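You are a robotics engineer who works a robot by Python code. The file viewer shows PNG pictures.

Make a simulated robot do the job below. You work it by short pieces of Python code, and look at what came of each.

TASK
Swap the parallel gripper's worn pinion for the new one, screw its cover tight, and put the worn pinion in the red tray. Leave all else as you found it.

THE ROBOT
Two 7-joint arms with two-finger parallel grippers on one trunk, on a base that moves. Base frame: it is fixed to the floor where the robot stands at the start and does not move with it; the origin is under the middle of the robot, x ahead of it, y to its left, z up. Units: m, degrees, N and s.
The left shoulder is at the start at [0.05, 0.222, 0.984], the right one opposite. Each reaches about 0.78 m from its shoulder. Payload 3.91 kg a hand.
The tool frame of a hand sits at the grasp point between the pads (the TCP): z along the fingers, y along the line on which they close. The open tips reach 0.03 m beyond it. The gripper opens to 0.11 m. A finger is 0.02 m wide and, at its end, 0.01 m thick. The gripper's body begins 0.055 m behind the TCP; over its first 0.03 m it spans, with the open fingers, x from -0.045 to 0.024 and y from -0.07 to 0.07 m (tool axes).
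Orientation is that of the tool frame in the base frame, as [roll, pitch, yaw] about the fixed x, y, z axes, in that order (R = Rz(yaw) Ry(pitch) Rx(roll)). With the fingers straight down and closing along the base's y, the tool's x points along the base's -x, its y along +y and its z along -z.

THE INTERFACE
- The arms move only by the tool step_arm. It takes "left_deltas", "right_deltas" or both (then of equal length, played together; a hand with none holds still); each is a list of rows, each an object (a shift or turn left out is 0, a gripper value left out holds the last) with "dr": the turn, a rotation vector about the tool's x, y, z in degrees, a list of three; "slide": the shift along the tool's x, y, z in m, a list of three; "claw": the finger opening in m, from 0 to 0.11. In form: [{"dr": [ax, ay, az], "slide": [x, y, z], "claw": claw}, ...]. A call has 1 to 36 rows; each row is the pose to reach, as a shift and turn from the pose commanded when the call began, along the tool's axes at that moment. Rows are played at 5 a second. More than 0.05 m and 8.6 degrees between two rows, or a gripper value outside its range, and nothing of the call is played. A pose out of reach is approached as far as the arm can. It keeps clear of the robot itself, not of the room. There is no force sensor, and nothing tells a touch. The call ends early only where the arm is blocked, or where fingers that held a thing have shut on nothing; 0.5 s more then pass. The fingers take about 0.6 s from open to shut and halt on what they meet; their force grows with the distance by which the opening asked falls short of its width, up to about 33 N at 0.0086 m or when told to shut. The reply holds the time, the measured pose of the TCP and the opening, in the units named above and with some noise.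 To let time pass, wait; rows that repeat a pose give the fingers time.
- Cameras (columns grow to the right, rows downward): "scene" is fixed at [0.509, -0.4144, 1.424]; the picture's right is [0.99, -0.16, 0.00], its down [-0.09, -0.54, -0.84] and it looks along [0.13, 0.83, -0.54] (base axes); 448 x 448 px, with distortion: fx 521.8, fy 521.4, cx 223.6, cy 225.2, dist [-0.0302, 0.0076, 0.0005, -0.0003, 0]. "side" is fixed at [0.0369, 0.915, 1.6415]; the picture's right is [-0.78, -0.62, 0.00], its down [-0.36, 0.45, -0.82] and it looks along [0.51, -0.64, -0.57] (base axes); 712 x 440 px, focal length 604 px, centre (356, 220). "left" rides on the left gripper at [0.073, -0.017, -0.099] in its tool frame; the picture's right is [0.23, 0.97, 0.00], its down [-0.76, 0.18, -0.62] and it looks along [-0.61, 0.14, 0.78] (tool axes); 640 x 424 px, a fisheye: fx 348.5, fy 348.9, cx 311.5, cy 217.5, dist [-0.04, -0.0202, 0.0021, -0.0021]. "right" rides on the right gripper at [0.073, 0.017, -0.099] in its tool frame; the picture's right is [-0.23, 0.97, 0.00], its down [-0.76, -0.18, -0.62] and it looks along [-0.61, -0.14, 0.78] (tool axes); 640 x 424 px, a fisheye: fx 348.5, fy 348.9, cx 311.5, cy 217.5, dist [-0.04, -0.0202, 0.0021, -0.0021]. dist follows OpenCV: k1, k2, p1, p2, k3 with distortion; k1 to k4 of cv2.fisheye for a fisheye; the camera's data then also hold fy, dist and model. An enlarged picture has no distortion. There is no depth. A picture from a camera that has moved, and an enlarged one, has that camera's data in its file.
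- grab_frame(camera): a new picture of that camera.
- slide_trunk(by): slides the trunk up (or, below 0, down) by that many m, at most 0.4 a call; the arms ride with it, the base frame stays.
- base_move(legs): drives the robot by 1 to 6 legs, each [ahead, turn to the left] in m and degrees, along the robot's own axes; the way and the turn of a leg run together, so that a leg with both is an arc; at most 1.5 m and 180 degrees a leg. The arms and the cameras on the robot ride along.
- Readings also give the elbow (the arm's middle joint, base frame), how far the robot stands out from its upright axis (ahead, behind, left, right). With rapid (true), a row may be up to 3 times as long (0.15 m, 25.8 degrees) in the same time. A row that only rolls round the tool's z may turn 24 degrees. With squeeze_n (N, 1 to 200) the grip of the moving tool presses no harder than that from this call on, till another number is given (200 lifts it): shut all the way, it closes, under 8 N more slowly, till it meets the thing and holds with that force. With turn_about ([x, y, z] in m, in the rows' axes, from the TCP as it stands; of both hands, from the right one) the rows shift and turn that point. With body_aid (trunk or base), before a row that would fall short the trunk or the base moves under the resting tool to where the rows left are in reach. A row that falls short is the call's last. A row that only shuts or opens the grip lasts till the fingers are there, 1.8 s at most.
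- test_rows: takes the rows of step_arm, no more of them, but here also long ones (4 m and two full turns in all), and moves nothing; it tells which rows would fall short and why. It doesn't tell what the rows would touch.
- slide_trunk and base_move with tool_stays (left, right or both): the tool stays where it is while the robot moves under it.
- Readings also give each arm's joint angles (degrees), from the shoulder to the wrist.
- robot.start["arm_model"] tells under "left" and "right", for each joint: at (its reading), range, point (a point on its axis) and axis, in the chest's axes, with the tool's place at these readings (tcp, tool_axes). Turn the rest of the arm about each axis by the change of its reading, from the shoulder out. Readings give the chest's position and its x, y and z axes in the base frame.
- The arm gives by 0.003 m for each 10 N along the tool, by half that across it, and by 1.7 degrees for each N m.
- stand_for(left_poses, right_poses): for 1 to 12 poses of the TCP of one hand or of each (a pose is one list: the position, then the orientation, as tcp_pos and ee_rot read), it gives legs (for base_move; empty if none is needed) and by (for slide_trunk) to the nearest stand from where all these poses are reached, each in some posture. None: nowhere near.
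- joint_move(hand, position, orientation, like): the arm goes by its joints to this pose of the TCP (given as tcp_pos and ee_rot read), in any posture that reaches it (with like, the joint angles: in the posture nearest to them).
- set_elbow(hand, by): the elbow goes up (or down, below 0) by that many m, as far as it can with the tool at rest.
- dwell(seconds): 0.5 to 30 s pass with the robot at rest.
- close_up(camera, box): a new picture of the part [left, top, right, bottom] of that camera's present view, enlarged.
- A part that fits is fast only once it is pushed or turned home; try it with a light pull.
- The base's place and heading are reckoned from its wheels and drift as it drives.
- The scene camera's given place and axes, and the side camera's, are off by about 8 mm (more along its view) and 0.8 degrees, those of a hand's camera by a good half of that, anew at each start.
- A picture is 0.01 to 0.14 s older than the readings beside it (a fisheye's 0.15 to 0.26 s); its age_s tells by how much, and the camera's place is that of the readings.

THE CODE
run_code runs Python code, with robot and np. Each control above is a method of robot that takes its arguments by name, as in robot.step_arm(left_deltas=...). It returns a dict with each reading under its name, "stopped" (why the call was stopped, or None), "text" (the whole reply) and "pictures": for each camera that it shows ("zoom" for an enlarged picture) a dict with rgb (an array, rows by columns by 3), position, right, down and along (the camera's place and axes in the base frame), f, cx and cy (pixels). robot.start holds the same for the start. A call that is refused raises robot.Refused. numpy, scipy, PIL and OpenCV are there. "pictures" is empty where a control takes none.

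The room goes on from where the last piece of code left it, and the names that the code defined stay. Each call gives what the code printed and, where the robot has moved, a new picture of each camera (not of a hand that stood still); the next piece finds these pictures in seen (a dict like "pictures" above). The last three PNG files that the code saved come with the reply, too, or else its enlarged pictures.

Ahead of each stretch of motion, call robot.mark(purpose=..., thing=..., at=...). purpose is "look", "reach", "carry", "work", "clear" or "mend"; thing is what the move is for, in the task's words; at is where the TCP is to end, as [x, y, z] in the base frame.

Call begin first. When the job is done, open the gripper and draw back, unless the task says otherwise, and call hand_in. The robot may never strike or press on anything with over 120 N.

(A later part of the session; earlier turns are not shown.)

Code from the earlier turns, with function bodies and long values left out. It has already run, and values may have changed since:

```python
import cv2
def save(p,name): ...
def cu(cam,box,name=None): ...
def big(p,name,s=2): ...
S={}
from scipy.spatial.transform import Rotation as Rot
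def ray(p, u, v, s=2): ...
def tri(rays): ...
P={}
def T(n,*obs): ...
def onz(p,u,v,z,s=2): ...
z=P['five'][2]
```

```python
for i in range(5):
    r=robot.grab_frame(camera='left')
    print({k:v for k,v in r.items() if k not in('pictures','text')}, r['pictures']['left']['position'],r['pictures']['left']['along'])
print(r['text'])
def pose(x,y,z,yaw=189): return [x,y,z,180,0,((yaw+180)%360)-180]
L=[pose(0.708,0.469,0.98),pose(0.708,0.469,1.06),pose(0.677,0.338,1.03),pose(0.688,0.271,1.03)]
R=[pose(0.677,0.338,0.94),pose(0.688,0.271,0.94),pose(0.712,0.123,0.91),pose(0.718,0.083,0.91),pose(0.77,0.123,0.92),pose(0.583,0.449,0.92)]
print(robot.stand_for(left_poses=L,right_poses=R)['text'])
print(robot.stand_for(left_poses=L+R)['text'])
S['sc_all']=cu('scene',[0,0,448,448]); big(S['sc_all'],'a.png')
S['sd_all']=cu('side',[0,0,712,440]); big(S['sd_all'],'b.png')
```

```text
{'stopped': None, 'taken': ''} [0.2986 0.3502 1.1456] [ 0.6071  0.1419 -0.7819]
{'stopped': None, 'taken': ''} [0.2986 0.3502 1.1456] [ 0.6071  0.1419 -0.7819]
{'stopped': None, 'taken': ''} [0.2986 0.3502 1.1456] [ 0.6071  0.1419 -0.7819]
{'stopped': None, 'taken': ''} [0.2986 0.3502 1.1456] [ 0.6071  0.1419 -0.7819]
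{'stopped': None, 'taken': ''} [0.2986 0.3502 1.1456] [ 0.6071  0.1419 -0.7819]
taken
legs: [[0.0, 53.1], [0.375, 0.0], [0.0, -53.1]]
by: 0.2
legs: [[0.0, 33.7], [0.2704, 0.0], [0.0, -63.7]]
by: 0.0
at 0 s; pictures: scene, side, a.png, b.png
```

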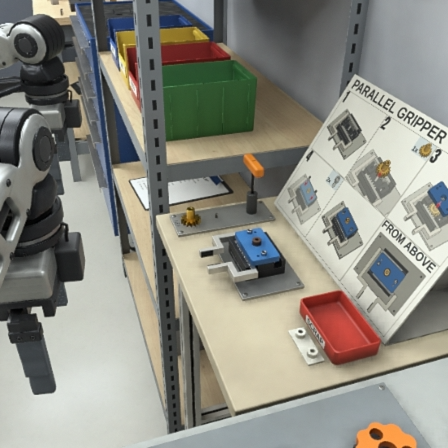

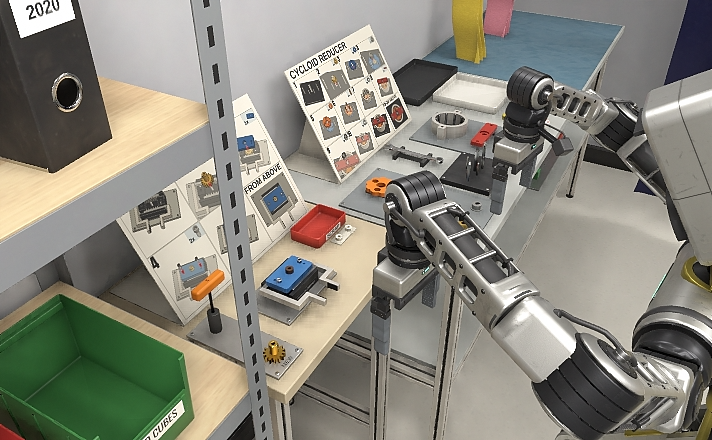

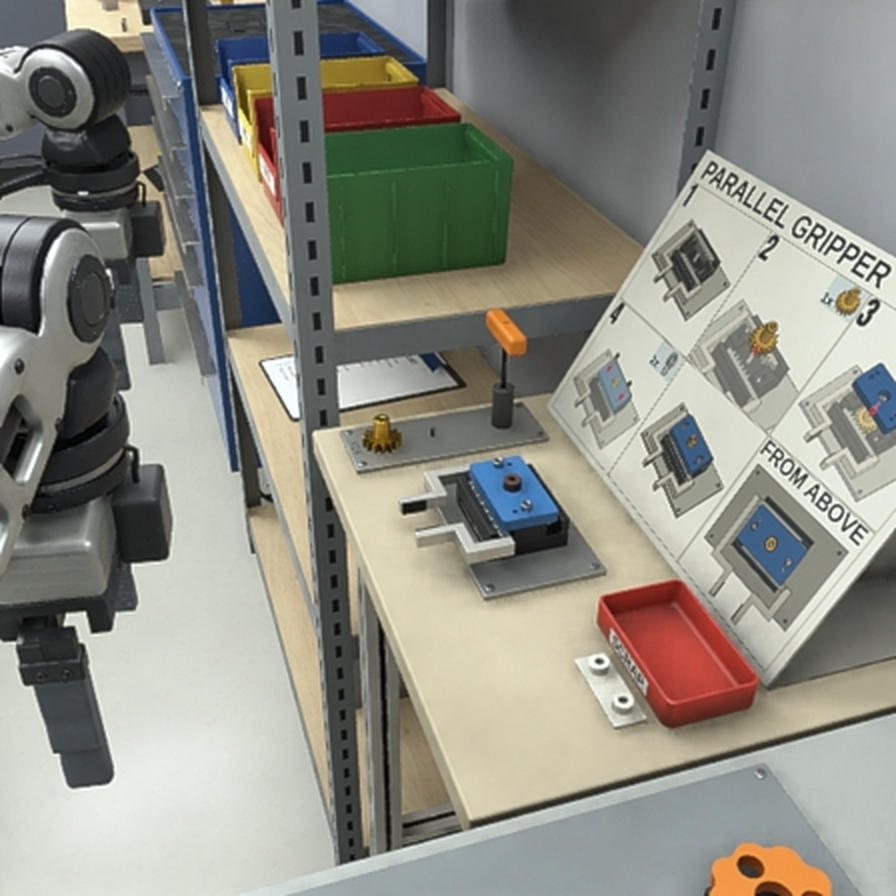

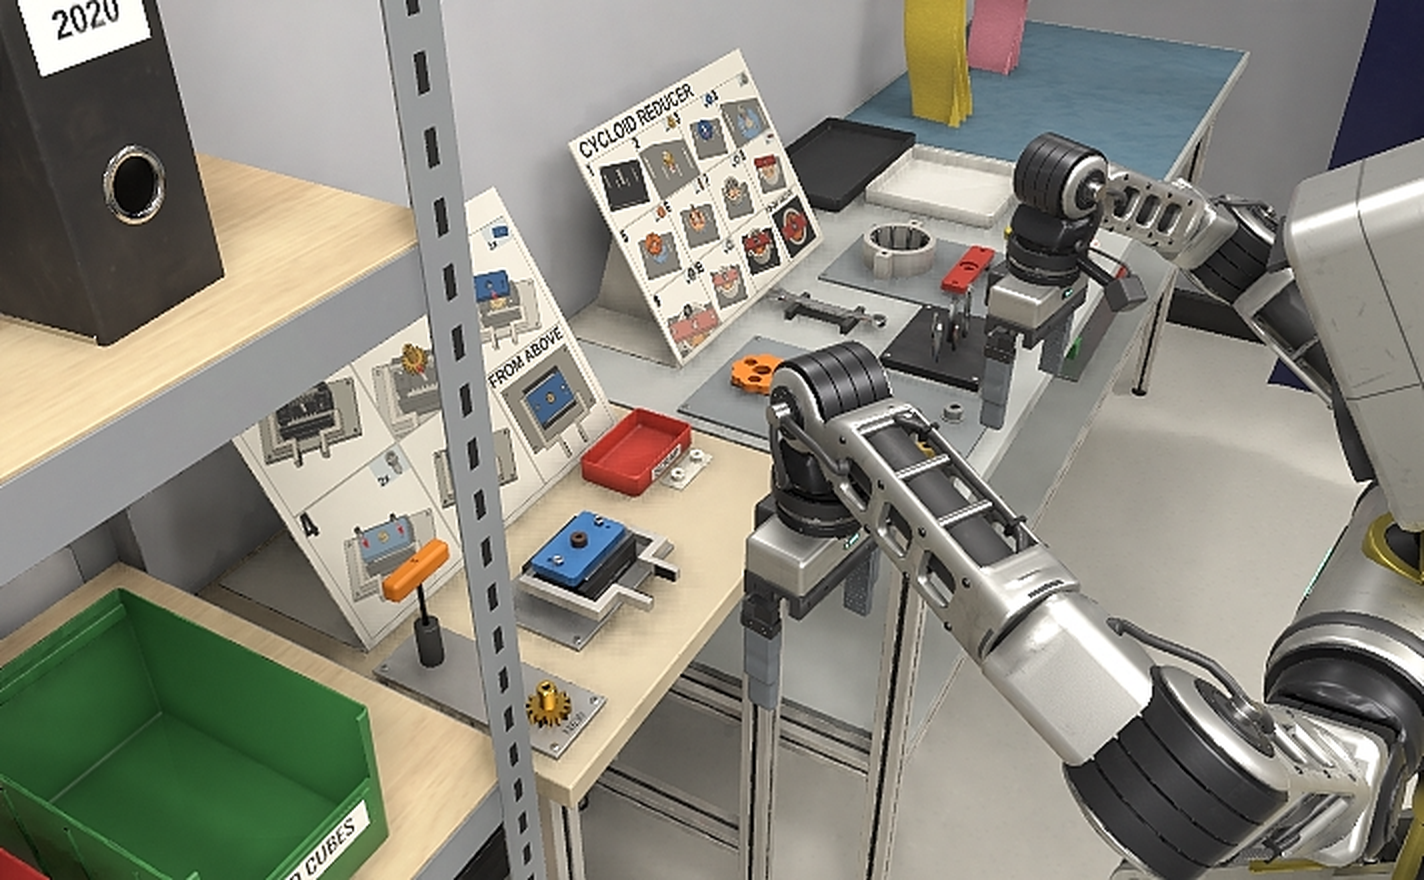

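```python
for z in (1.0,1.2):
    for uv in [(268,10),(320,10),(288,280),(332,280)]: print('sc',uv,z,onz(S['sc_all'],*uv,z))
def az(p,u,v):
    o,d=ray(p,u,v); return o[:2],d[:2]/np.linalg.norm(d[:2])
def x2(a,b):
    t=np.linalg.solve(np.c_[a[1],-b[1]],b[0]-a[0]); return a[0]+t[0]*a[1]
for a in [(288,280),(332,280)]:
    for b in [(422,300),(474,300)]:
        print(a,b,x2(az(S['sc_all'],*a),az(S['sd_all'],*b)))
T('board_bl',('sc_all',548,405),('sd_all',367,649))
T('table_fl',('sc_all',314,433),('sd_all',571,787))
print('table_fr',onz(S['sc_all'],468,822,0.865))
print('board_br',onz(S['sc_all'],768,686,0.865))
T('shelf_back',('sc_all',645,252),('sd_all',122,563))
T('green',('sc_all',512,152),('sd_all',122,590))
print('board top-left ray',[onz(S['sc_all'],709,150,z) for z in (1.05,1.1,1.12,1.15)])
print('board top-right ray',[onz(S['sd_all'],494,187,z) for z in (1.05,1.1,1.12,1.15)])
print('upper shelf',[onz(S['sd_all'],414,240,z) for z in (1.3,1.35,1.38,1.4)])
print('lower shelf',[onz(S['sd_all'],493,735,z) for z in (0.9,0.93,0.95,0.97)],[onz(S['sc_all'],335,335,z) for z in (0.9,0.93,0.95,0.97)])
print('other table',onz(S['sc_all'],245,895,0.865),onz(S['sc_all'],470,835,0.865))
```

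```text
sc (268, 10) 1.0 [0.5052 2.0743 1.    ]
sc (320, 10) 1.0 [0.6193 2.056  1.    ]
sc (288, 280) 1.0 [0.5037 0.5728 1.    ]
sc (332, 280) 1.0 [0.5478 0.5657 1.    ]
sc (268, 10) 1.2 [0.507  0.9004 1.2   ]
sc (320, 10) 1.2 [0.5673 0.8907 1.2   ]
sc (288, 280) 1.2 [0.5062 0.1072 1.2   ]
sc (332, 280) 1.2 [0.5295 0.1034 1.2   ]
(288, 280) (422, 300) [0.5037 0.5717]
(288, 280) (474, 300) [0.5039 0.5375]
(332, 280) (422, 300) [0.5468 0.54  ]
(332, 280) (474, 300) [0.5454 0.5039]
board_bl [0.763  0.4978 0.872 ] [0.0003 0.0003]
table_fl [0.5169 0.4915 0.866 ] [0.0005 0.0005]
table_fr [0.5896 0.0037 0.865 ]
board_br [0.8288 0.0854 0.865 ]
shelf_back [0.8977 0.6215 0.9846] [0.001 0.001]
green [0.7521 0.6789 1.0819] [0.0062 0.0062]
board top-left ray [array([1.0205, 0.7683, 1.05  ]), array([0.9521, 0.6102, 1.1   ]), array([0.9248, 0.547 , 1.12  ]), array([0.8837, 0.4521, 1.15  ])]
board top-right ray [array([ 1.1116, -0.0067,  1.05  ]), array([1.0207, 0.0712, 1.1   ]), array([0.9844, 0.1024, 1.12  ]), array([0.9299, 0.1492, 1.15  ])]
upper shelf [array([0.6345, 0.4744, 1.3   ]), array([0.547 , 0.5389, 1.35  ]), array([0.4945, 0.5776, 1.38  ]), array([0.4595, 0.6034, 1.4   ])]
lower shelf [array([0.5806, 0.5117, 0.9   ]), array([0.5586, 0.528 , 0.93  ]), array([0.544 , 0.5389, 0.95  ]), array([0.5293, 0.5498, 0.97  ])] [array([0.5502, 0.6424, 0.9   ]), array([0.5478, 0.5819, 0.93  ]), array([0.5462, 0.5415, 0.95  ]), array([0.5447, 0.5012, 0.97  ])]
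other table [ 0.4487 -0.0261  0.865 ] [ 0.5891 -0.0061  0.865 ]
at 0 s; pictures: none, as the robot has not moved
```

```python
AM=robot.start['arm_model']['left']
def fk(q):
    pts=[np.array(p,float) for p in AM['point']]; ax=[np.array(a,float) for a in AM['axis']]
    R=np.eye(3); t=np.zeros(3); out=[]
    for i in range(7):
        out.append(R@pts[i]+t)
        Ri=Rot.from_rotvec(ax[i]/np.linalg.norm(ax[i])*np.radians(q[i]-AM['at'][i])).as_matrix()
        t=t+R@(pts[i]-Ri@pts[i]); R=R@Ri
    return R@np.array(AM['tcp'])+t, R@np.array(AM['tool_axes']).T, out
from scipy.optimize import least_squares
def Rdown(yaw): return Rot.from_euler('xyz',[180,0,yaw],degrees=True).as_matrix()
lo,hi=np.array(AM['range']).T
def ik(p,yaw,base,hd,zc,q0):
    Rb=Rot.from_euler('z',hd,degrees=True).as_matrix(); c=np.array([*base,zc])
    pl=Rb.T@(np.array(p)-c); Rl=Rb.T@Rdown(yaw)
    def f(q):
        a,R,_=fk(q); return np.r_[(a-pl)*1000,Rot.from_matrix(R@Rl.T).as_rotvec()*300,(q-q0)[:6]*0.01]
    s=least_squares(f,np.clip(q0,lo+1,hi-1),bounds=(lo,hi))
    return s.x,np.linalg.norm(s.fun[:6]),Rb@fk(s.x)[2][3]+c
q0=np.array(AM['at'])
for base,hd,zc in [((0.125,0),-38,1.084),((0.125,0),-38,1.134)]:
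    print(base,hd,zc)
    for n,p in [('keyup',(0.708,0.469,1.06)),('key',(0.708,0.469,0.99)),('kL',(0.677,0.338,1.03)),('kR',(0.688,0.271,1.03)),('sL',(0.677,0.338,0.94)),('h2',(0.718,0.083,0.91)),('tray',(0.77,0.123,0.92)),('new',(0.583,0.449,0.92)),('cov',(0.64,0.15,0.9))]:
        q,e,el=ik(p,279,base,hd,zc,q0); print(n,np.round(q),round(e,2),np.round(el,3))
def fray(p,u,v):
    K=np.array([[p['f'],0,p['cx']],[0,p['fy'],p['cy']],[0,0,1]])
    x,y=cv2.fisheye.undistortPoints(np.array([[[u,v]]],float),K,np.array(p['dist'],float))[0,0]
    d=p['right']*x+p['down']*y+p['along']; return np.array(p['position']),d/np.linalg.norm(d)
pr=robot.start['pictures']['right']
for uv,z in [((313,122),0.865),((305,40),0),((343,70),0),((100,240),0.865)]:
    o,d=fray(pr,*uv); print(uv,o+d*(z-o[2])/d[2])
```

```text
(0.125, 0) -38 1.084
keyup [ 23. 118. -40.  51. 119. -96.  84.] 0.0 [0.437 0.379 1.209]
key [ 20. 120. -55.  59. 131. -80.  83.] 0.0 [0.437 0.376 1.215]
kL [ 25. 131. -45.  90. 128. -80. 108.] 0.0 [0.393 0.368 1.259]
kR [ 21. 127. -32.  94. 124. -82. 121.] 0.0 [0.416 0.364 1.249]
sL [ 16. 130. -54.  95. 131. -61. 106.] 0.0 [0.419 0.356 1.258]
h2 [-36. 116.  21.  96. 110. -71. 152.] 0.0 [0.539 0.293 1.186]
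tray [-39. 117.  21.  81. 115. -74. 139.] 0.0 [0.544 0.287 1.183]
new [ 28. 138. -82.  98. 137. -53.  83.] 0.0 [0.356 0.37  1.271]
cov [  3. 118. -22. 117. 109. -62. 153.] 0.0 [0.473 0.347 1.219]
(0.125, 0) -38 1.134
keyup [ 21. 120. -52.  57. 128. -85.  84.] 0.0 [0.435 0.377 1.264]
key [ 15. 119. -61.  62. 138. -71.  81.] 0.0 [0.449 0.371 1.261]
kL [ 21. 131. -51.  93. 130. -69. 107.] 0.0 [0.404 0.362 1.311]
kR [ 17. 127. -38.  98. 125. -71. 121.] 0.0 [0.425 0.358 1.301]
sL [  9. 127. -56.  96. 132. -52. 106.] 0.0 [0.442 0.35  1.298]
h2 [-44. 117.  21.  96. 109. -63. 153.] 0.0 [0.55  0.283 1.223]
tray [-46. 117.  21.  81. 115. -66. 139.] 0.0 [0.553 0.279 1.219]
new [ 20. 133. -85.  98. 144. -42.  78.] 0.0 [0.394 0.365 1.312]
cov [ -5. 114. -21. 117. 102. -56. 156.] 0.0 [0.493 0.343 1.247]
(313, 122) [ 0.4489 -0.0347  0.865 ]
(305, 40) [ 0.5033 -0.071   0.    ]
(343, 70) [0.6348 0.0287 0.    ]
(100, 240) [ 0.5291 -0.3454  0.865 ]
at 0 s; pictures: none, as the robot has not moved
```

```python
robot.mark(purpose='reach',thing='hex key',at=[0.705,0.46,0.99])
r=robot.slide_trunk(by=0.11); print(r['stopped'])
r=robot.base_move(legs=[[0.10,0],[0.028,-38]]); print(r['text'])
last=r
```

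```text
None
clock: 5.2
left_tcp_pos: [0.6481, 0.0447, 1.1576]
left_ee_rot: [180.0, 0.0, 141.2]
left_finger_gap: 0.1101
left_joint angles: [-11.5, 127.4, 31.3, 92.2, 128.1, -102.1, 20.7]
left_elbow: [0.4945, 0.2779, 1.2754]
right_tcp_pos: [0.4263, -0.2806, 1.1688]
right_ee_rot: [180.0, 0.0, 141.1]
right_finger_gap: 0.1104
right_joint angles: [116.1, 12.1, -73.8, 76.9, -67.8, 115.3, -106.4]
right_elbow: [0.2071, -0.4108, 1.2285]
trunk travel left (down, up): [-0.336, 0.147]
robot x, y, heading: [0.1311, -0.0065, -39.1]
stands out: [0.448, 0.293, 0.524, 0.334]
chest position: [0.1273, -0.0094, 1.0931]
chest axes: [[0.778, -0.6282, -0.0001], [0.6282, 0.778, -0.0001], [0.0001, 0.0, 1.0]]
at 5 s; pictures: scene, right, left, side
```

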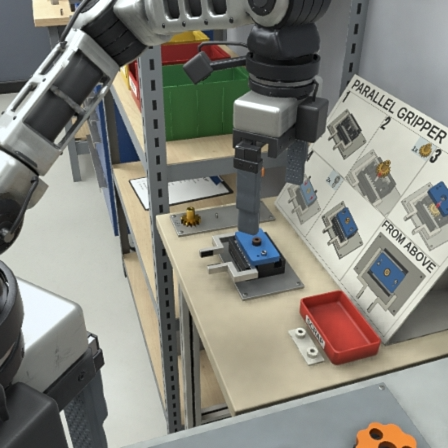

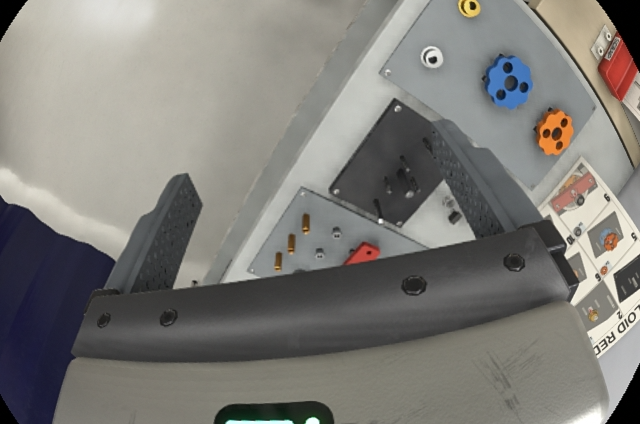

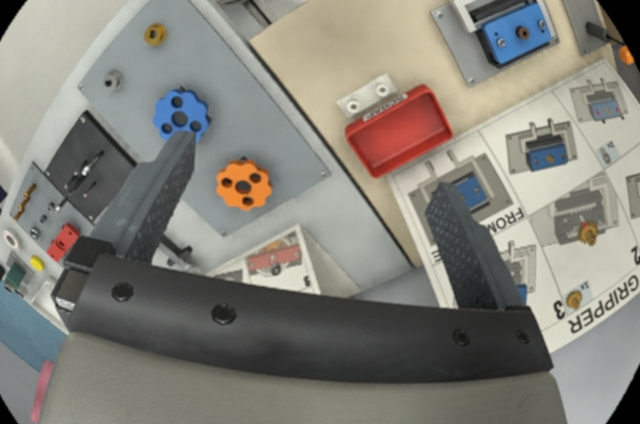

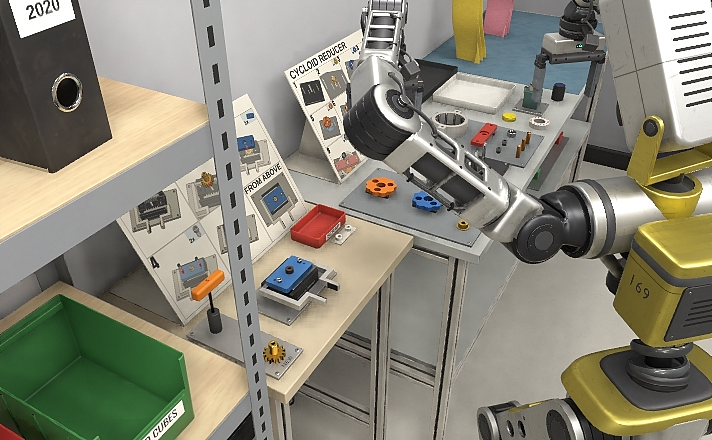

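```python
def Rm(e): return Rot.from_euler('xyz',e,degrees=True).as_matrix()
def camoff(r,p):
    R=Rm(r['left_ee_rot']); return R.T@(p['position']-np.array(r['left_tcp_pos'])), R.T@p['right'],R.T@p['down'],R.T@p['along']
print(camoff(robot.start,robot.start['pictures']['left']))
print(camoff(last,seen['left']))
if 'left' in last['pictures']: print(camoff(last,last['pictures']['left']))
p=robot.grab_frame(camera='left')['pictures']['left']; print(camoff(last,p))
print([repr(float(x)) for x in p['position']],[repr(float(x)) for x in p['along']],last['left_tcp_pos'])
S['l1_hold']=cu('left',[315,45,421,151]); big(S['l1_hold'],'a.png')
S['l1_cov']=cu('left',[465,0,571,106]); big(S['l1_cov'],'b.png')
S['sc1_fing']=cu('scene',[225,150,325,250]); big(S['sc1_fing'],'c.png')
for k in ['l1_hold','l1_cov']: print(k,{k:(v if k!='rgb' else v.shape) for k,v in S[k].items()})
print(robot.test_rows(left_deltas=[{'slide':[0,0,0.001]}]))
```

```text
(array([ 0.0733, -0.0187, -0.0974]), array([0.2269, 0.9739, 0.0004]), array([-0.7624,  0.1779, -0.6222]), array([-0.606 ,  0.1408,  0.783 ]))
(array([ 0.0726, -0.0173, -0.098 ]), array([0.2263, 0.9741, 0.0001]), array([-0.7612,  0.177 , -0.624 ]), array([-0.6078,  0.1412,  0.7815]))
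(array([ 0.0726, -0.0173, -0.098 ]), array([0.2263, 0.9741, 0.0001]), array([-0.7612,  0.177 , -0.624 ]), array([-0.6078,  0.1412,  0.7815]))
['0.5807', '0.0767', '1.2556'] ['0.5621', '-0.2708', '-0.7815'] [0.6481, 0.0447, 1.1576]
l1_hold {'position': array([0.5807, 0.0767, 1.2556]), 'right': array([ 0.434 ,  0.901 , -0.0001]), 'down': array([ 0.7041, -0.339 ,  0.624 ]), 'along': array([ 0.5621, -0.2708, -0.7815]), 'f': 1689.3, 'cx': 4.0, 'cy': 965.9, 'age_s': 0.225, 'rgb': (640, 640, 3)}
l1_cov {'position': array([0.5807, 0.0767, 1.2556]), 'right': array([ 0.434 ,  0.901 , -0.0001]), 'down': array([ 0.7041, -0.339 ,  0.624 ]), 'along': array([ 0.5621, -0.2708, -0.7815]), 'f': 788.4, 'cx': -392.9, 'cy': 894.5, 'age_s': 0.225, 'rgb': (640, 640, 3)}
{'stopped': None, 'text': 'every row is in reach', 'every row is in reach': '', 'pictures': {}}
at 5 s; pictures: scene, side, a.png, b.png, c.png
```

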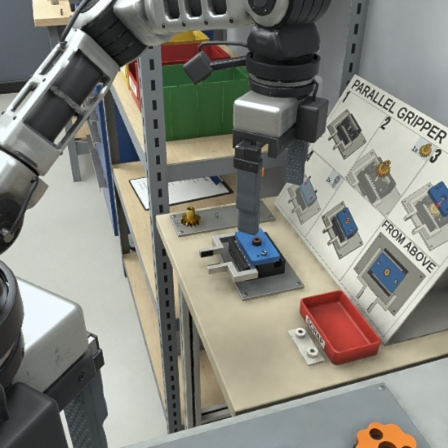

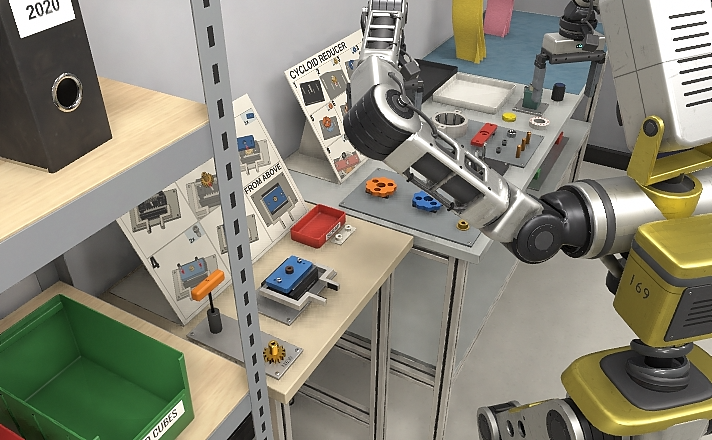

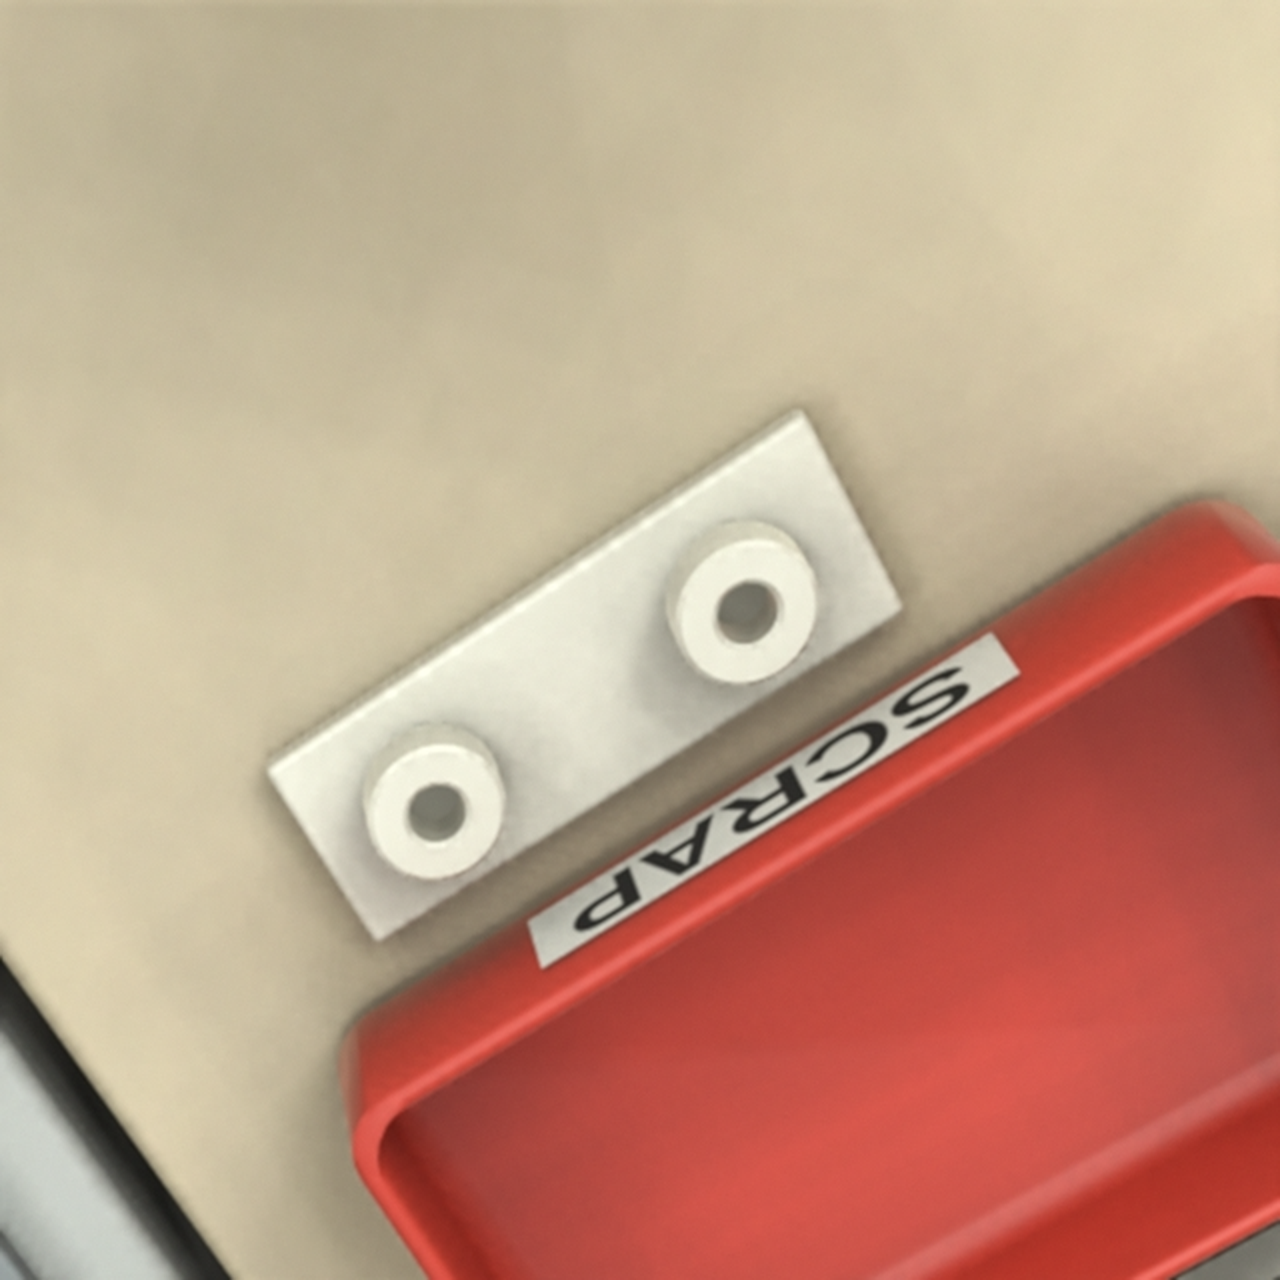

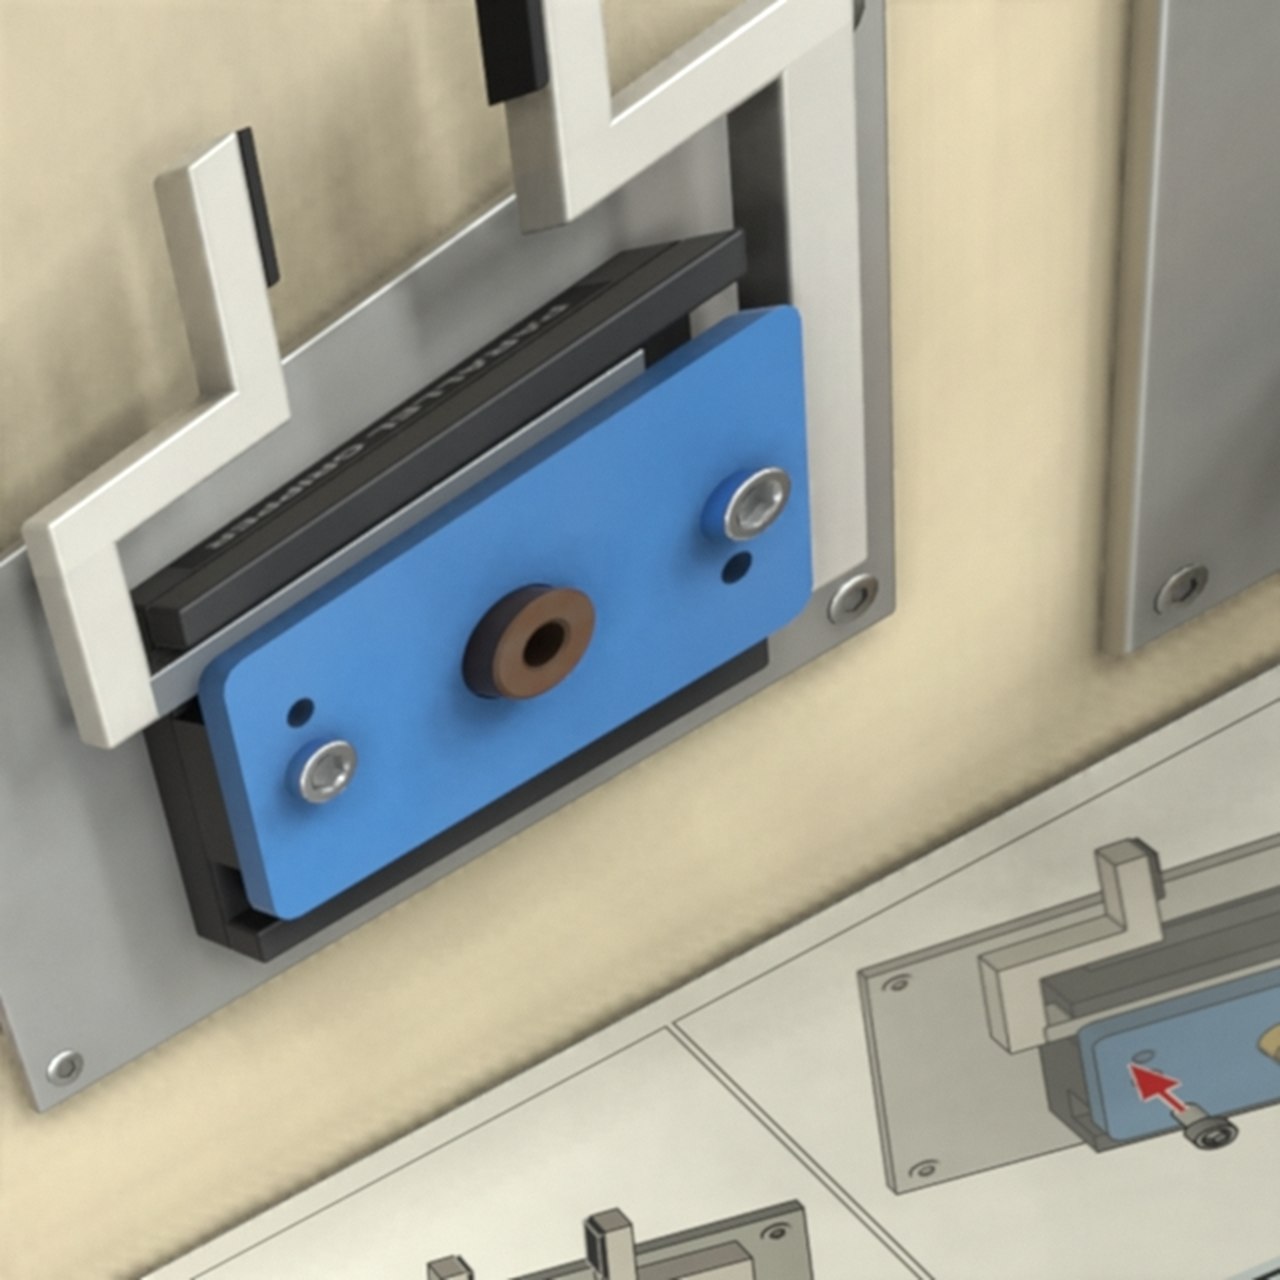

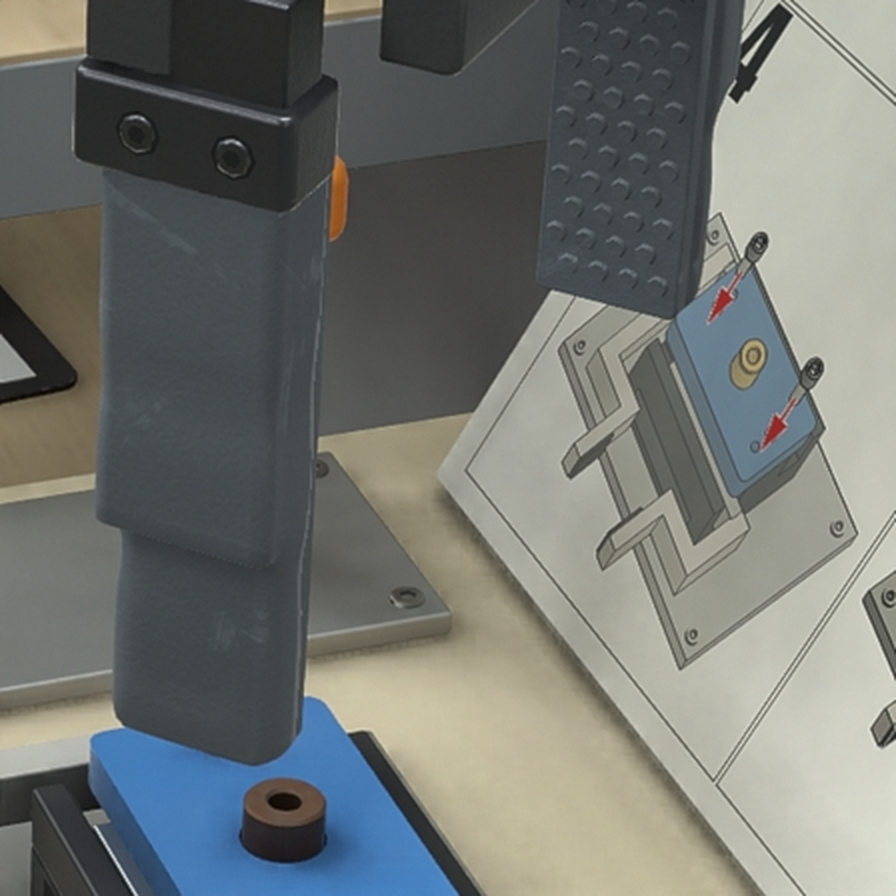

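```python
S['l1_fA']=cu('left',[130,115,236,221]); big(S['l1_fA'],'a.png')
S['l1_fB']=cu('left',[400,165,506,271]); big(S['l1_fB'],'b.png')
S['l1_key']=cu('left',[560,0,640,80]); big(S['l1_key'],'c.png')
S['l1_pl']=cu('left',[410,0,516,106])
S['sc_pl']=cu('scene',[232,245,307,320])
S['sc_hold6']=cu('scene',[270,308,345,383])
S['sd_hold6']=cu('side',[270,197,388,270])
S['sd_pl']=cu('side',[240,300,358,373])
S['sd_key6']=cu('side',[150,265,268,338])
for k in ['l1_fA','l1_fB','l1_key']: print(k,{k:(v if k!='rgb' else v.shape) for k,v in S[k].items()})
```

```text
l1_fA {'position': array([0.5807, 0.0767, 1.2556]), 'right': array([ 0.434 ,  0.901 , -0.0001]), 'down': array([ 0.7041, -0.339 ,  0.624 ]), 'along': array([ 0.5621, -0.2708, -0.7815]), 'f': 1658.0, 'cx': 1005.8, 'cy': 594.3, 'age_s': 0.225, 'rgb': (640, 640, 3)}
l1_fB {'position': array([0.5807, 0.0767, 1.2556]), 'right': array([ 0.434 ,  0.901 , -0.0001]), 'down': array([ 0.7041, -0.339 ,  0.624 ]), 'along': array([ 0.5621, -0.2708, -0.7815]), 'f': 1669.6, 'cx': -434.3, 'cy': 316.8, 'age_s': 0.225, 'rgb': (640, 640, 3)}
l1_key {'position': array([0.5807, 0.0767, 1.2556]), 'right': array([ 0.434 ,  0.901 , -0.0001]), 'down': array([ 0.7041, -0.339 ,  0.624 ]), 'along': array([ 0.5621, -0.2708, -0.7815]), 'f': 400.9, 'cx': -220.0, 'cy': 859.6, 'age_s': 0.225, 'rgb': (640, 640, 3)}
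at 5 s; pictures: a.png, b.png, c.png
```

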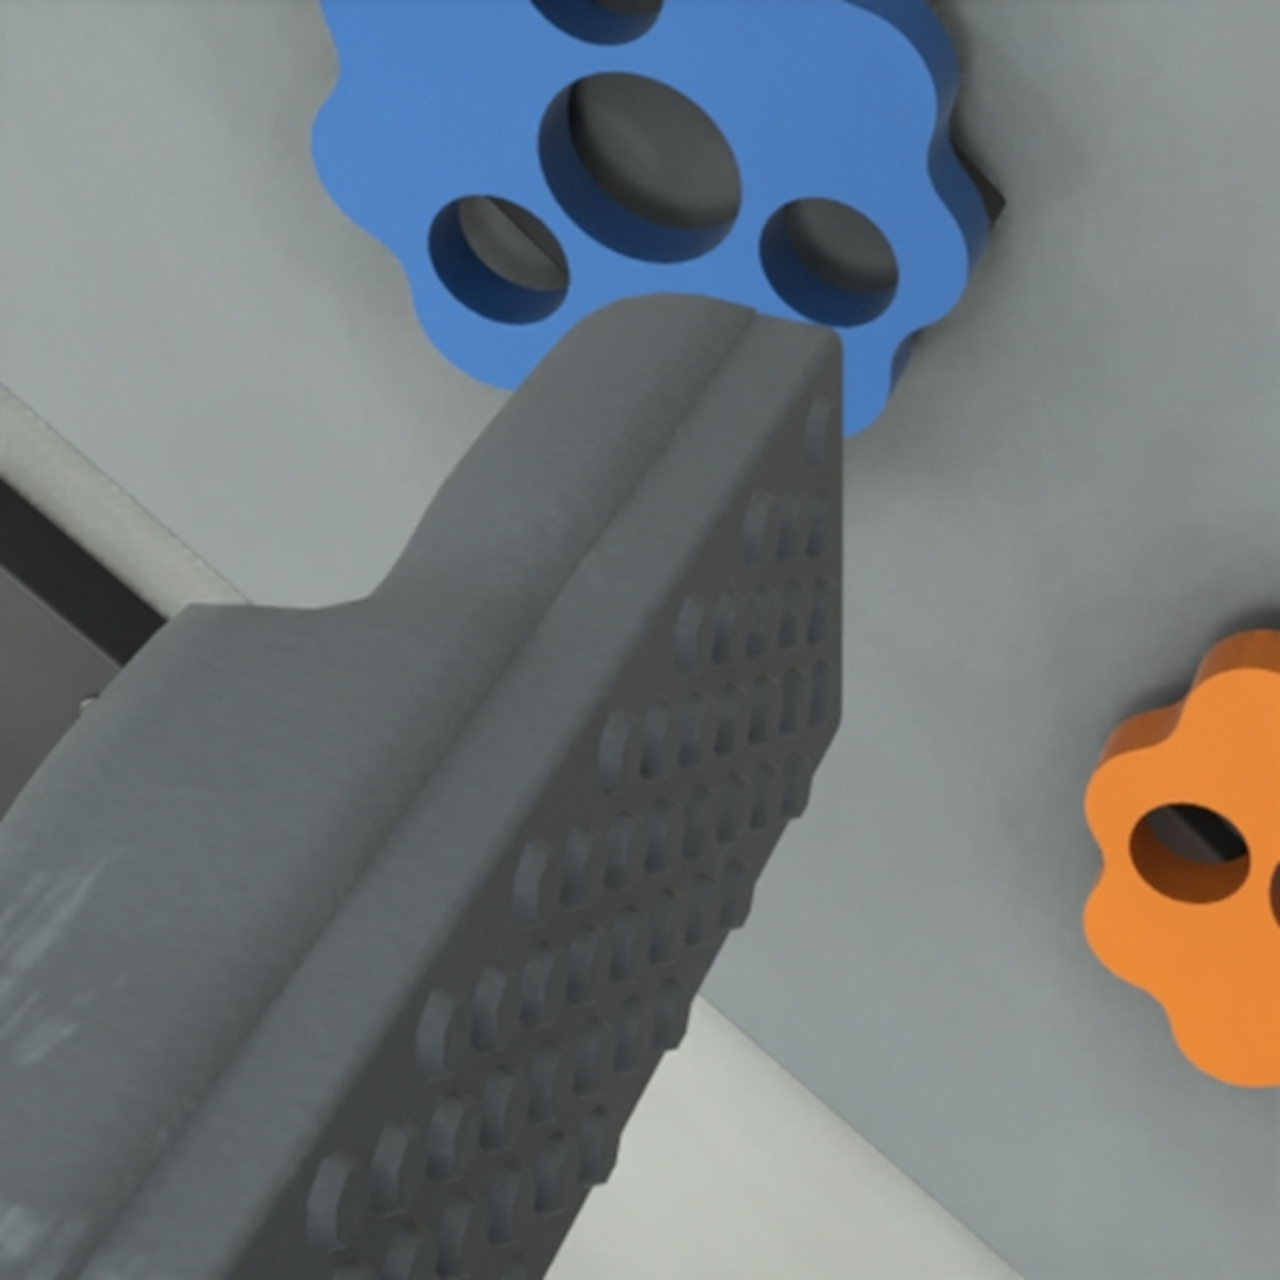

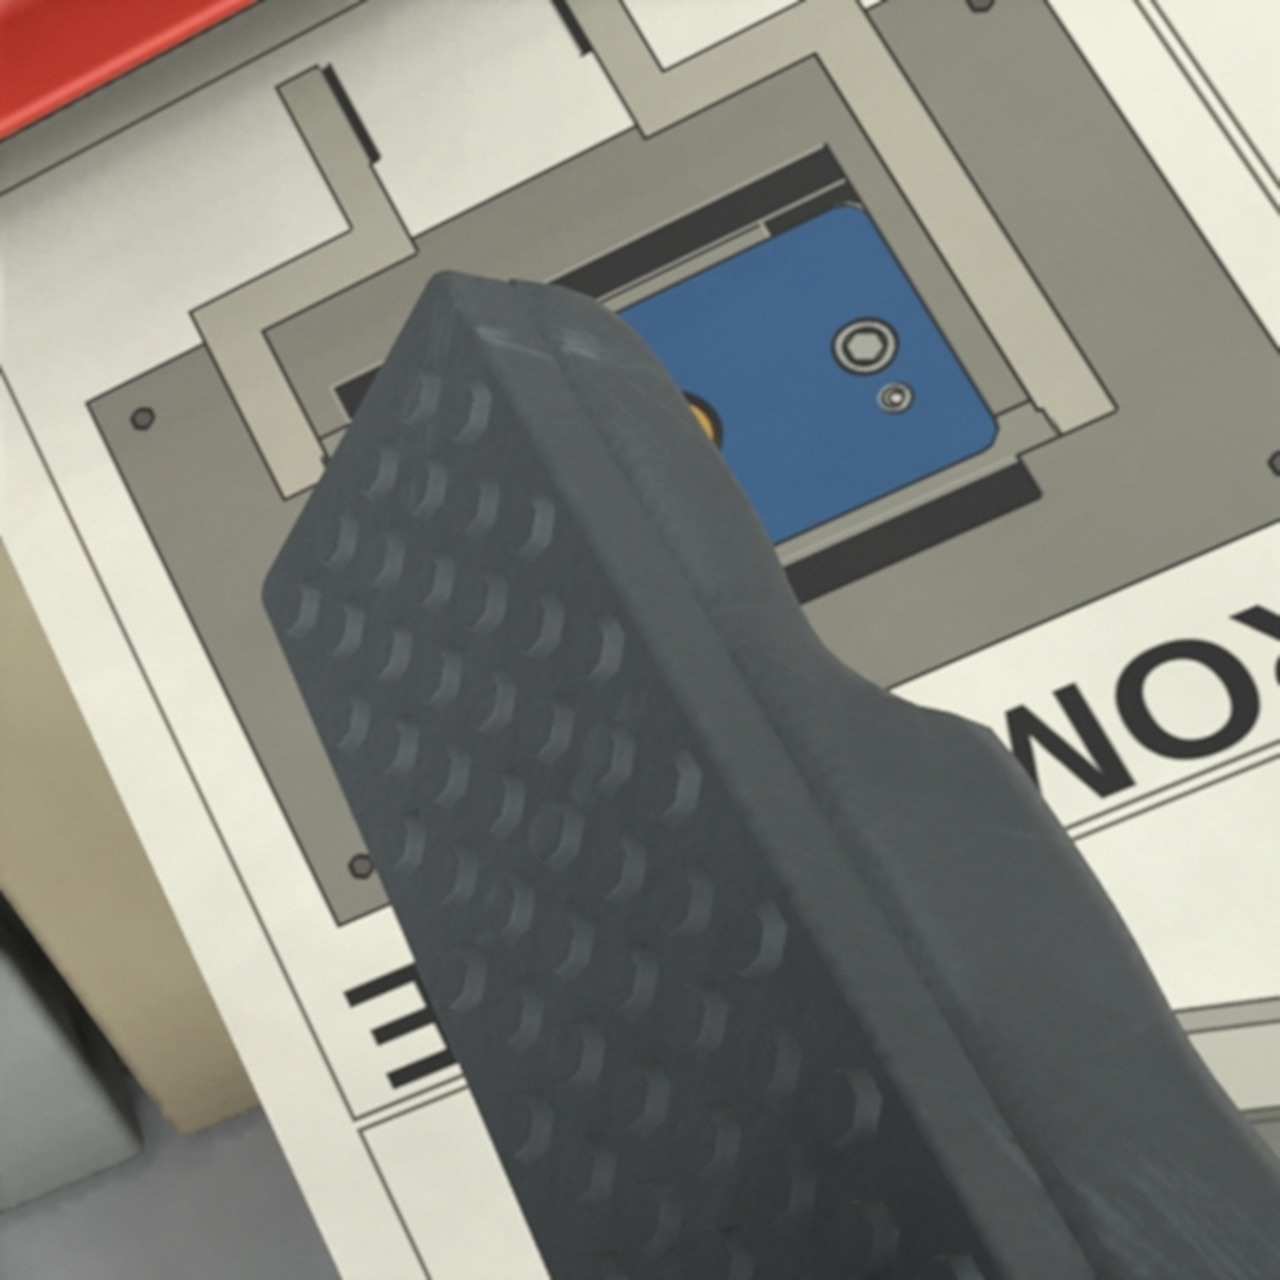

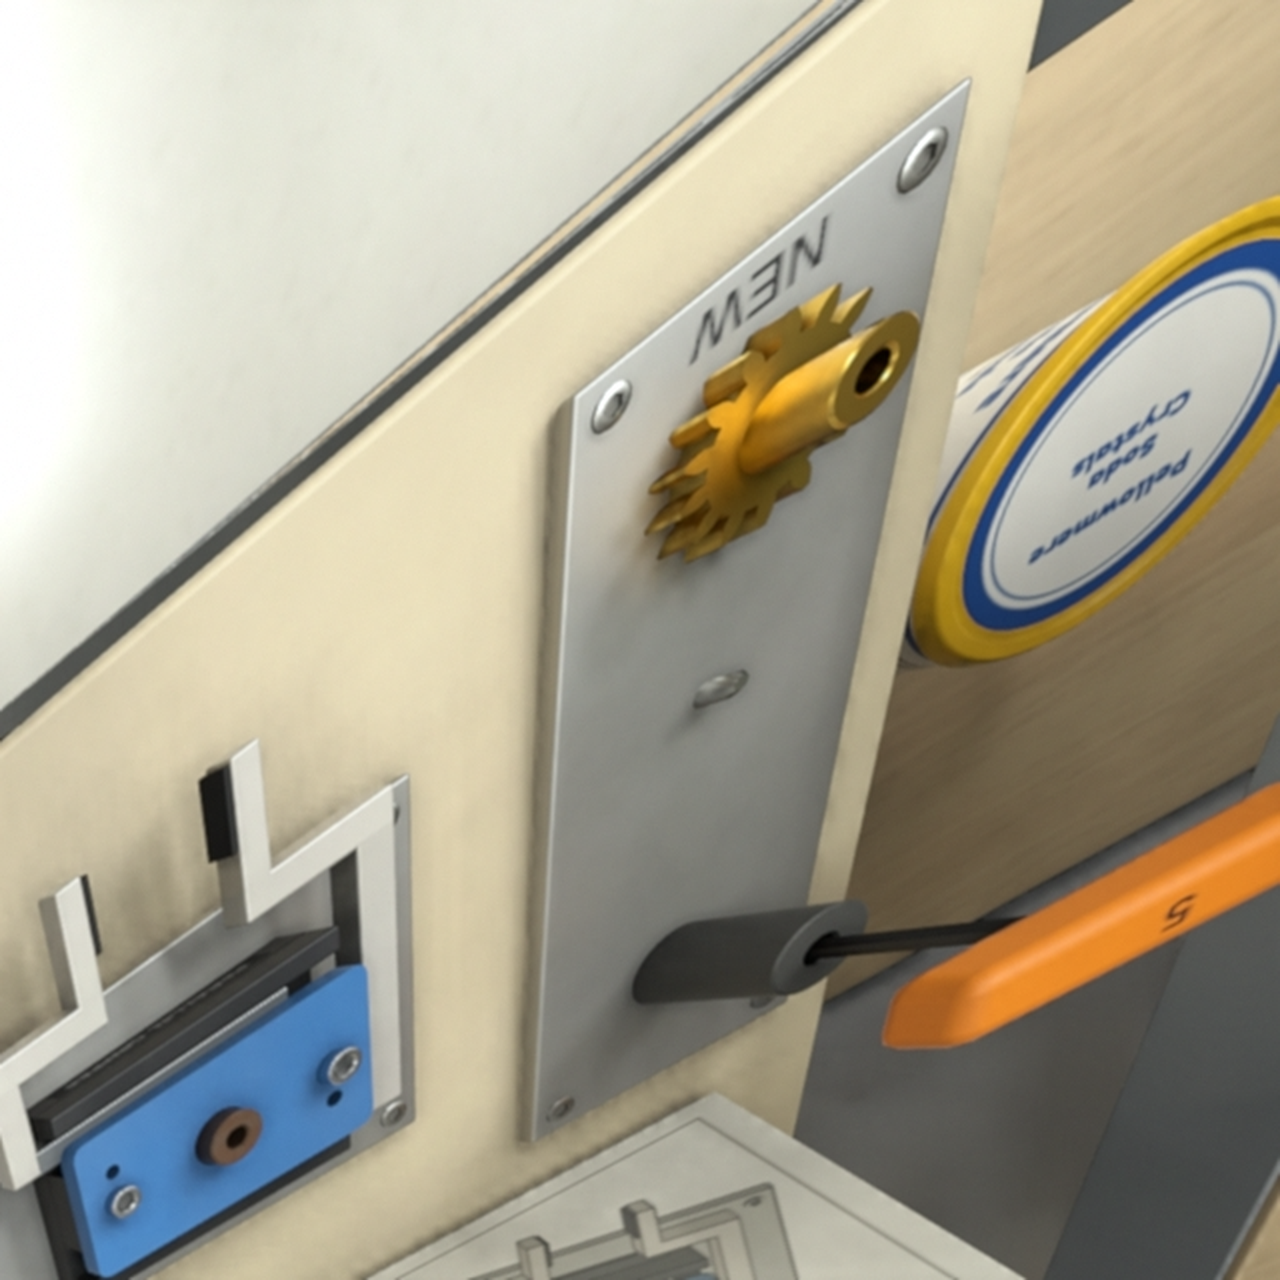

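```python
cmd={'p':np.array([0.6481,0.0447,1.1576]),'yaw':141.15,'claw':0.11}
LOG=[]
def rows_for(poses):
    R0=Rdown(cmd['yaw']); rows=[]
    for p,yaw,cl in poses:
        row={'slide':[float(x) for x in R0.T@(np.array(p)-cmd['p'])],'dr':[0.,0.,float(-(yaw-cmd['yaw']))]}
        if cl is not None: row['claw']=float(cl)
        rows.append(row)
    return rows
def play(poses,test=True,quiet=False,**kw):
    global last
    rows=rows_for(poses)
    if test:
        t=robot.test_rows(left_deltas=rows)['text']
        if 'every row is in reach' not in t: raise Exception(t)
    r=robot.step_arm(left_deltas=rows,**kw); last=r
    cmd['p']=np.array(poses[-1][0],float); cmd['yaw']=float(poses[-1][1])
    for q in poses:
        if q[2] is not None: cmd['claw']=q[2]
    LOG.append((cmd['p'].copy(),cmd['yaw'],{k:v for k,v in r.items() if k!='pictures'}))
    if not quiet or r['stopped']: report(r)
    if r['stopped']: print(r['text']); raise Exception('stopped: '+str(r['stopped']))
    return r
def wrap(a): return (a+180)%360-180
def report(r):
    e=r['left_ee_rot']
    print('t',r['clock'],'cmd',cmd['p'],round(cmd['yaw'],1),'err mm',np.round((np.array(r['left_tcp_pos'])-cmd['p'])*1000,1),'rot',np.round([wrap(e[0]-180),e[1],wrap(e[2]-cmd['yaw'])],2),'gap',r['left_finger_gap'],'q',r['left_joint angles'],'elb',r['left_elbow'],'chz',r['chest position'][2])
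from scipy.interpolate import CubicSpline, PchipInterpolator
def path(way,yaw=None,claw=None,v=0.035,w=6.5,nmin=2,ywin=(0,1)):
    # smooth path through waypoints, eased; yaw turns within the window ywin of the way
    pts=np.array([cmd['p']]+[np.array(x,float) for x in way]); yaw=cmd['yaw'] if yaw is None else yaw
    d=np.r_[0,np.cumsum(np.maximum(np.linalg.norm(np.diff(pts,axis=0),axis=1),1e-6)**0.7)]; d/=d[-1]
    f=PchipInterpolator(d,pts)
    for n in range(nmin,37):
        t=np.arange(0,n+1)/n; s=0.45*t+0.55*(0.5-0.5*np.cos(np.pi*t))
        ps=f(s); sy=np.clip((t-ywin[0])/(ywin[1]-ywin[0]),0,1); ys=cmd['yaw']+(yaw-cmd['yaw'])*sy
        if np.linalg.norm(np.diff(ps,axis=0),axis=1).max()<=v and np.abs(np.diff(ys)).max()<=w: break
    return [(ps[i],ys[i],claw) for i in range(1,n+1)]
def go(*way,**kw):
    pk={k:kw.pop(k) for k in ('squeeze_n','quiet') if k in kw}
    return play(path(way,**kw),**pk)
ST={1:(cmd['p'].copy(),cmd['yaw'],dict(last))}
robot.mark(purpose='reach',thing='hex key',at=[0.705,0.46,0.99])
r=go([0.676,0.245,1.09],yaw=235,claw=0.045)
ST[2]=(cmd['p'].copy(),cmd['yaw'],dict(last))
print(r['pictures'].keys())
p=robot.grab_frame(camera='left')['pictures']['left']; print(camoff(last,p)); print(Rdown(cmd['yaw']).T@(p['position']-cmd['p']))
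```

```text
t 8.6 cmd [0.676 0.245 1.09 ] 235.0 err mm [1.4 1.8 1.4] rot [0.2 0.  0.2] gap 0.0447 q [30.0, 122.5, -24.4, 93.6, 118.5, -96.9, 84.4] elb [0.4184, 0.3694, 1.2371] chz 1.0935
dict_keys([])
(array([ 0.0734, -0.017 , -0.0969]), array([ 0.2293,  0.9733, -0.0002]), array([-0.7608,  0.179 , -0.624 ]), array([-0.6073,  0.1433,  0.7815]))
[ 0.0711 -0.017  -0.0984]
at 9 s; pictures: scene, left, side
```

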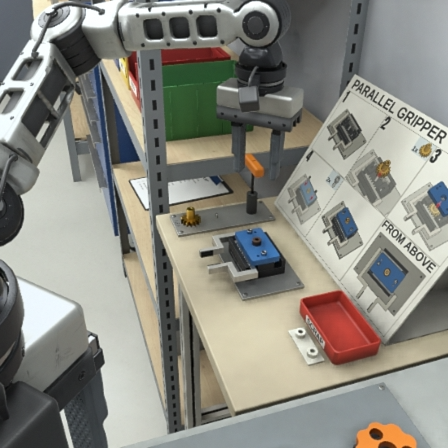

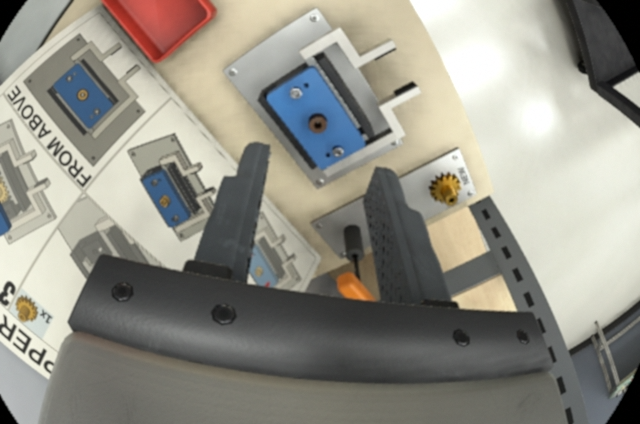

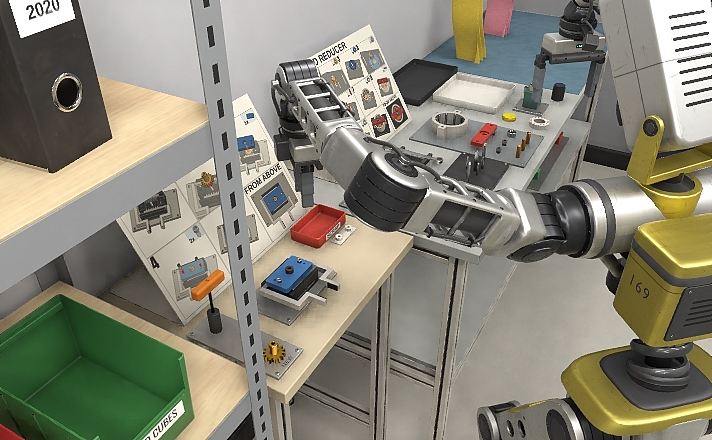

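```python
S['l2_cov']=cu('left',[263,68,369,174]); big(S['l2_cov'],'a.png')
S['l2_new']=cu('left',[395,130,501,236]); big(S['l2_new'],'b.png')
S['l2_key']=cu('left',[300,155,406,261]); big(S['l2_key'],'c.png')
S['l2_fA']=cu('left',[200,125,306,231])
S['l2_pl']=cu('left',[220,0,326,106])
S['sc2_fing']=cu('scene',[218,120,293,195])
S['sd2_fing']=cu('side',[240,150,358,223])
```

```text
at 9 s; pictures: a.png, b.png, c.png
```

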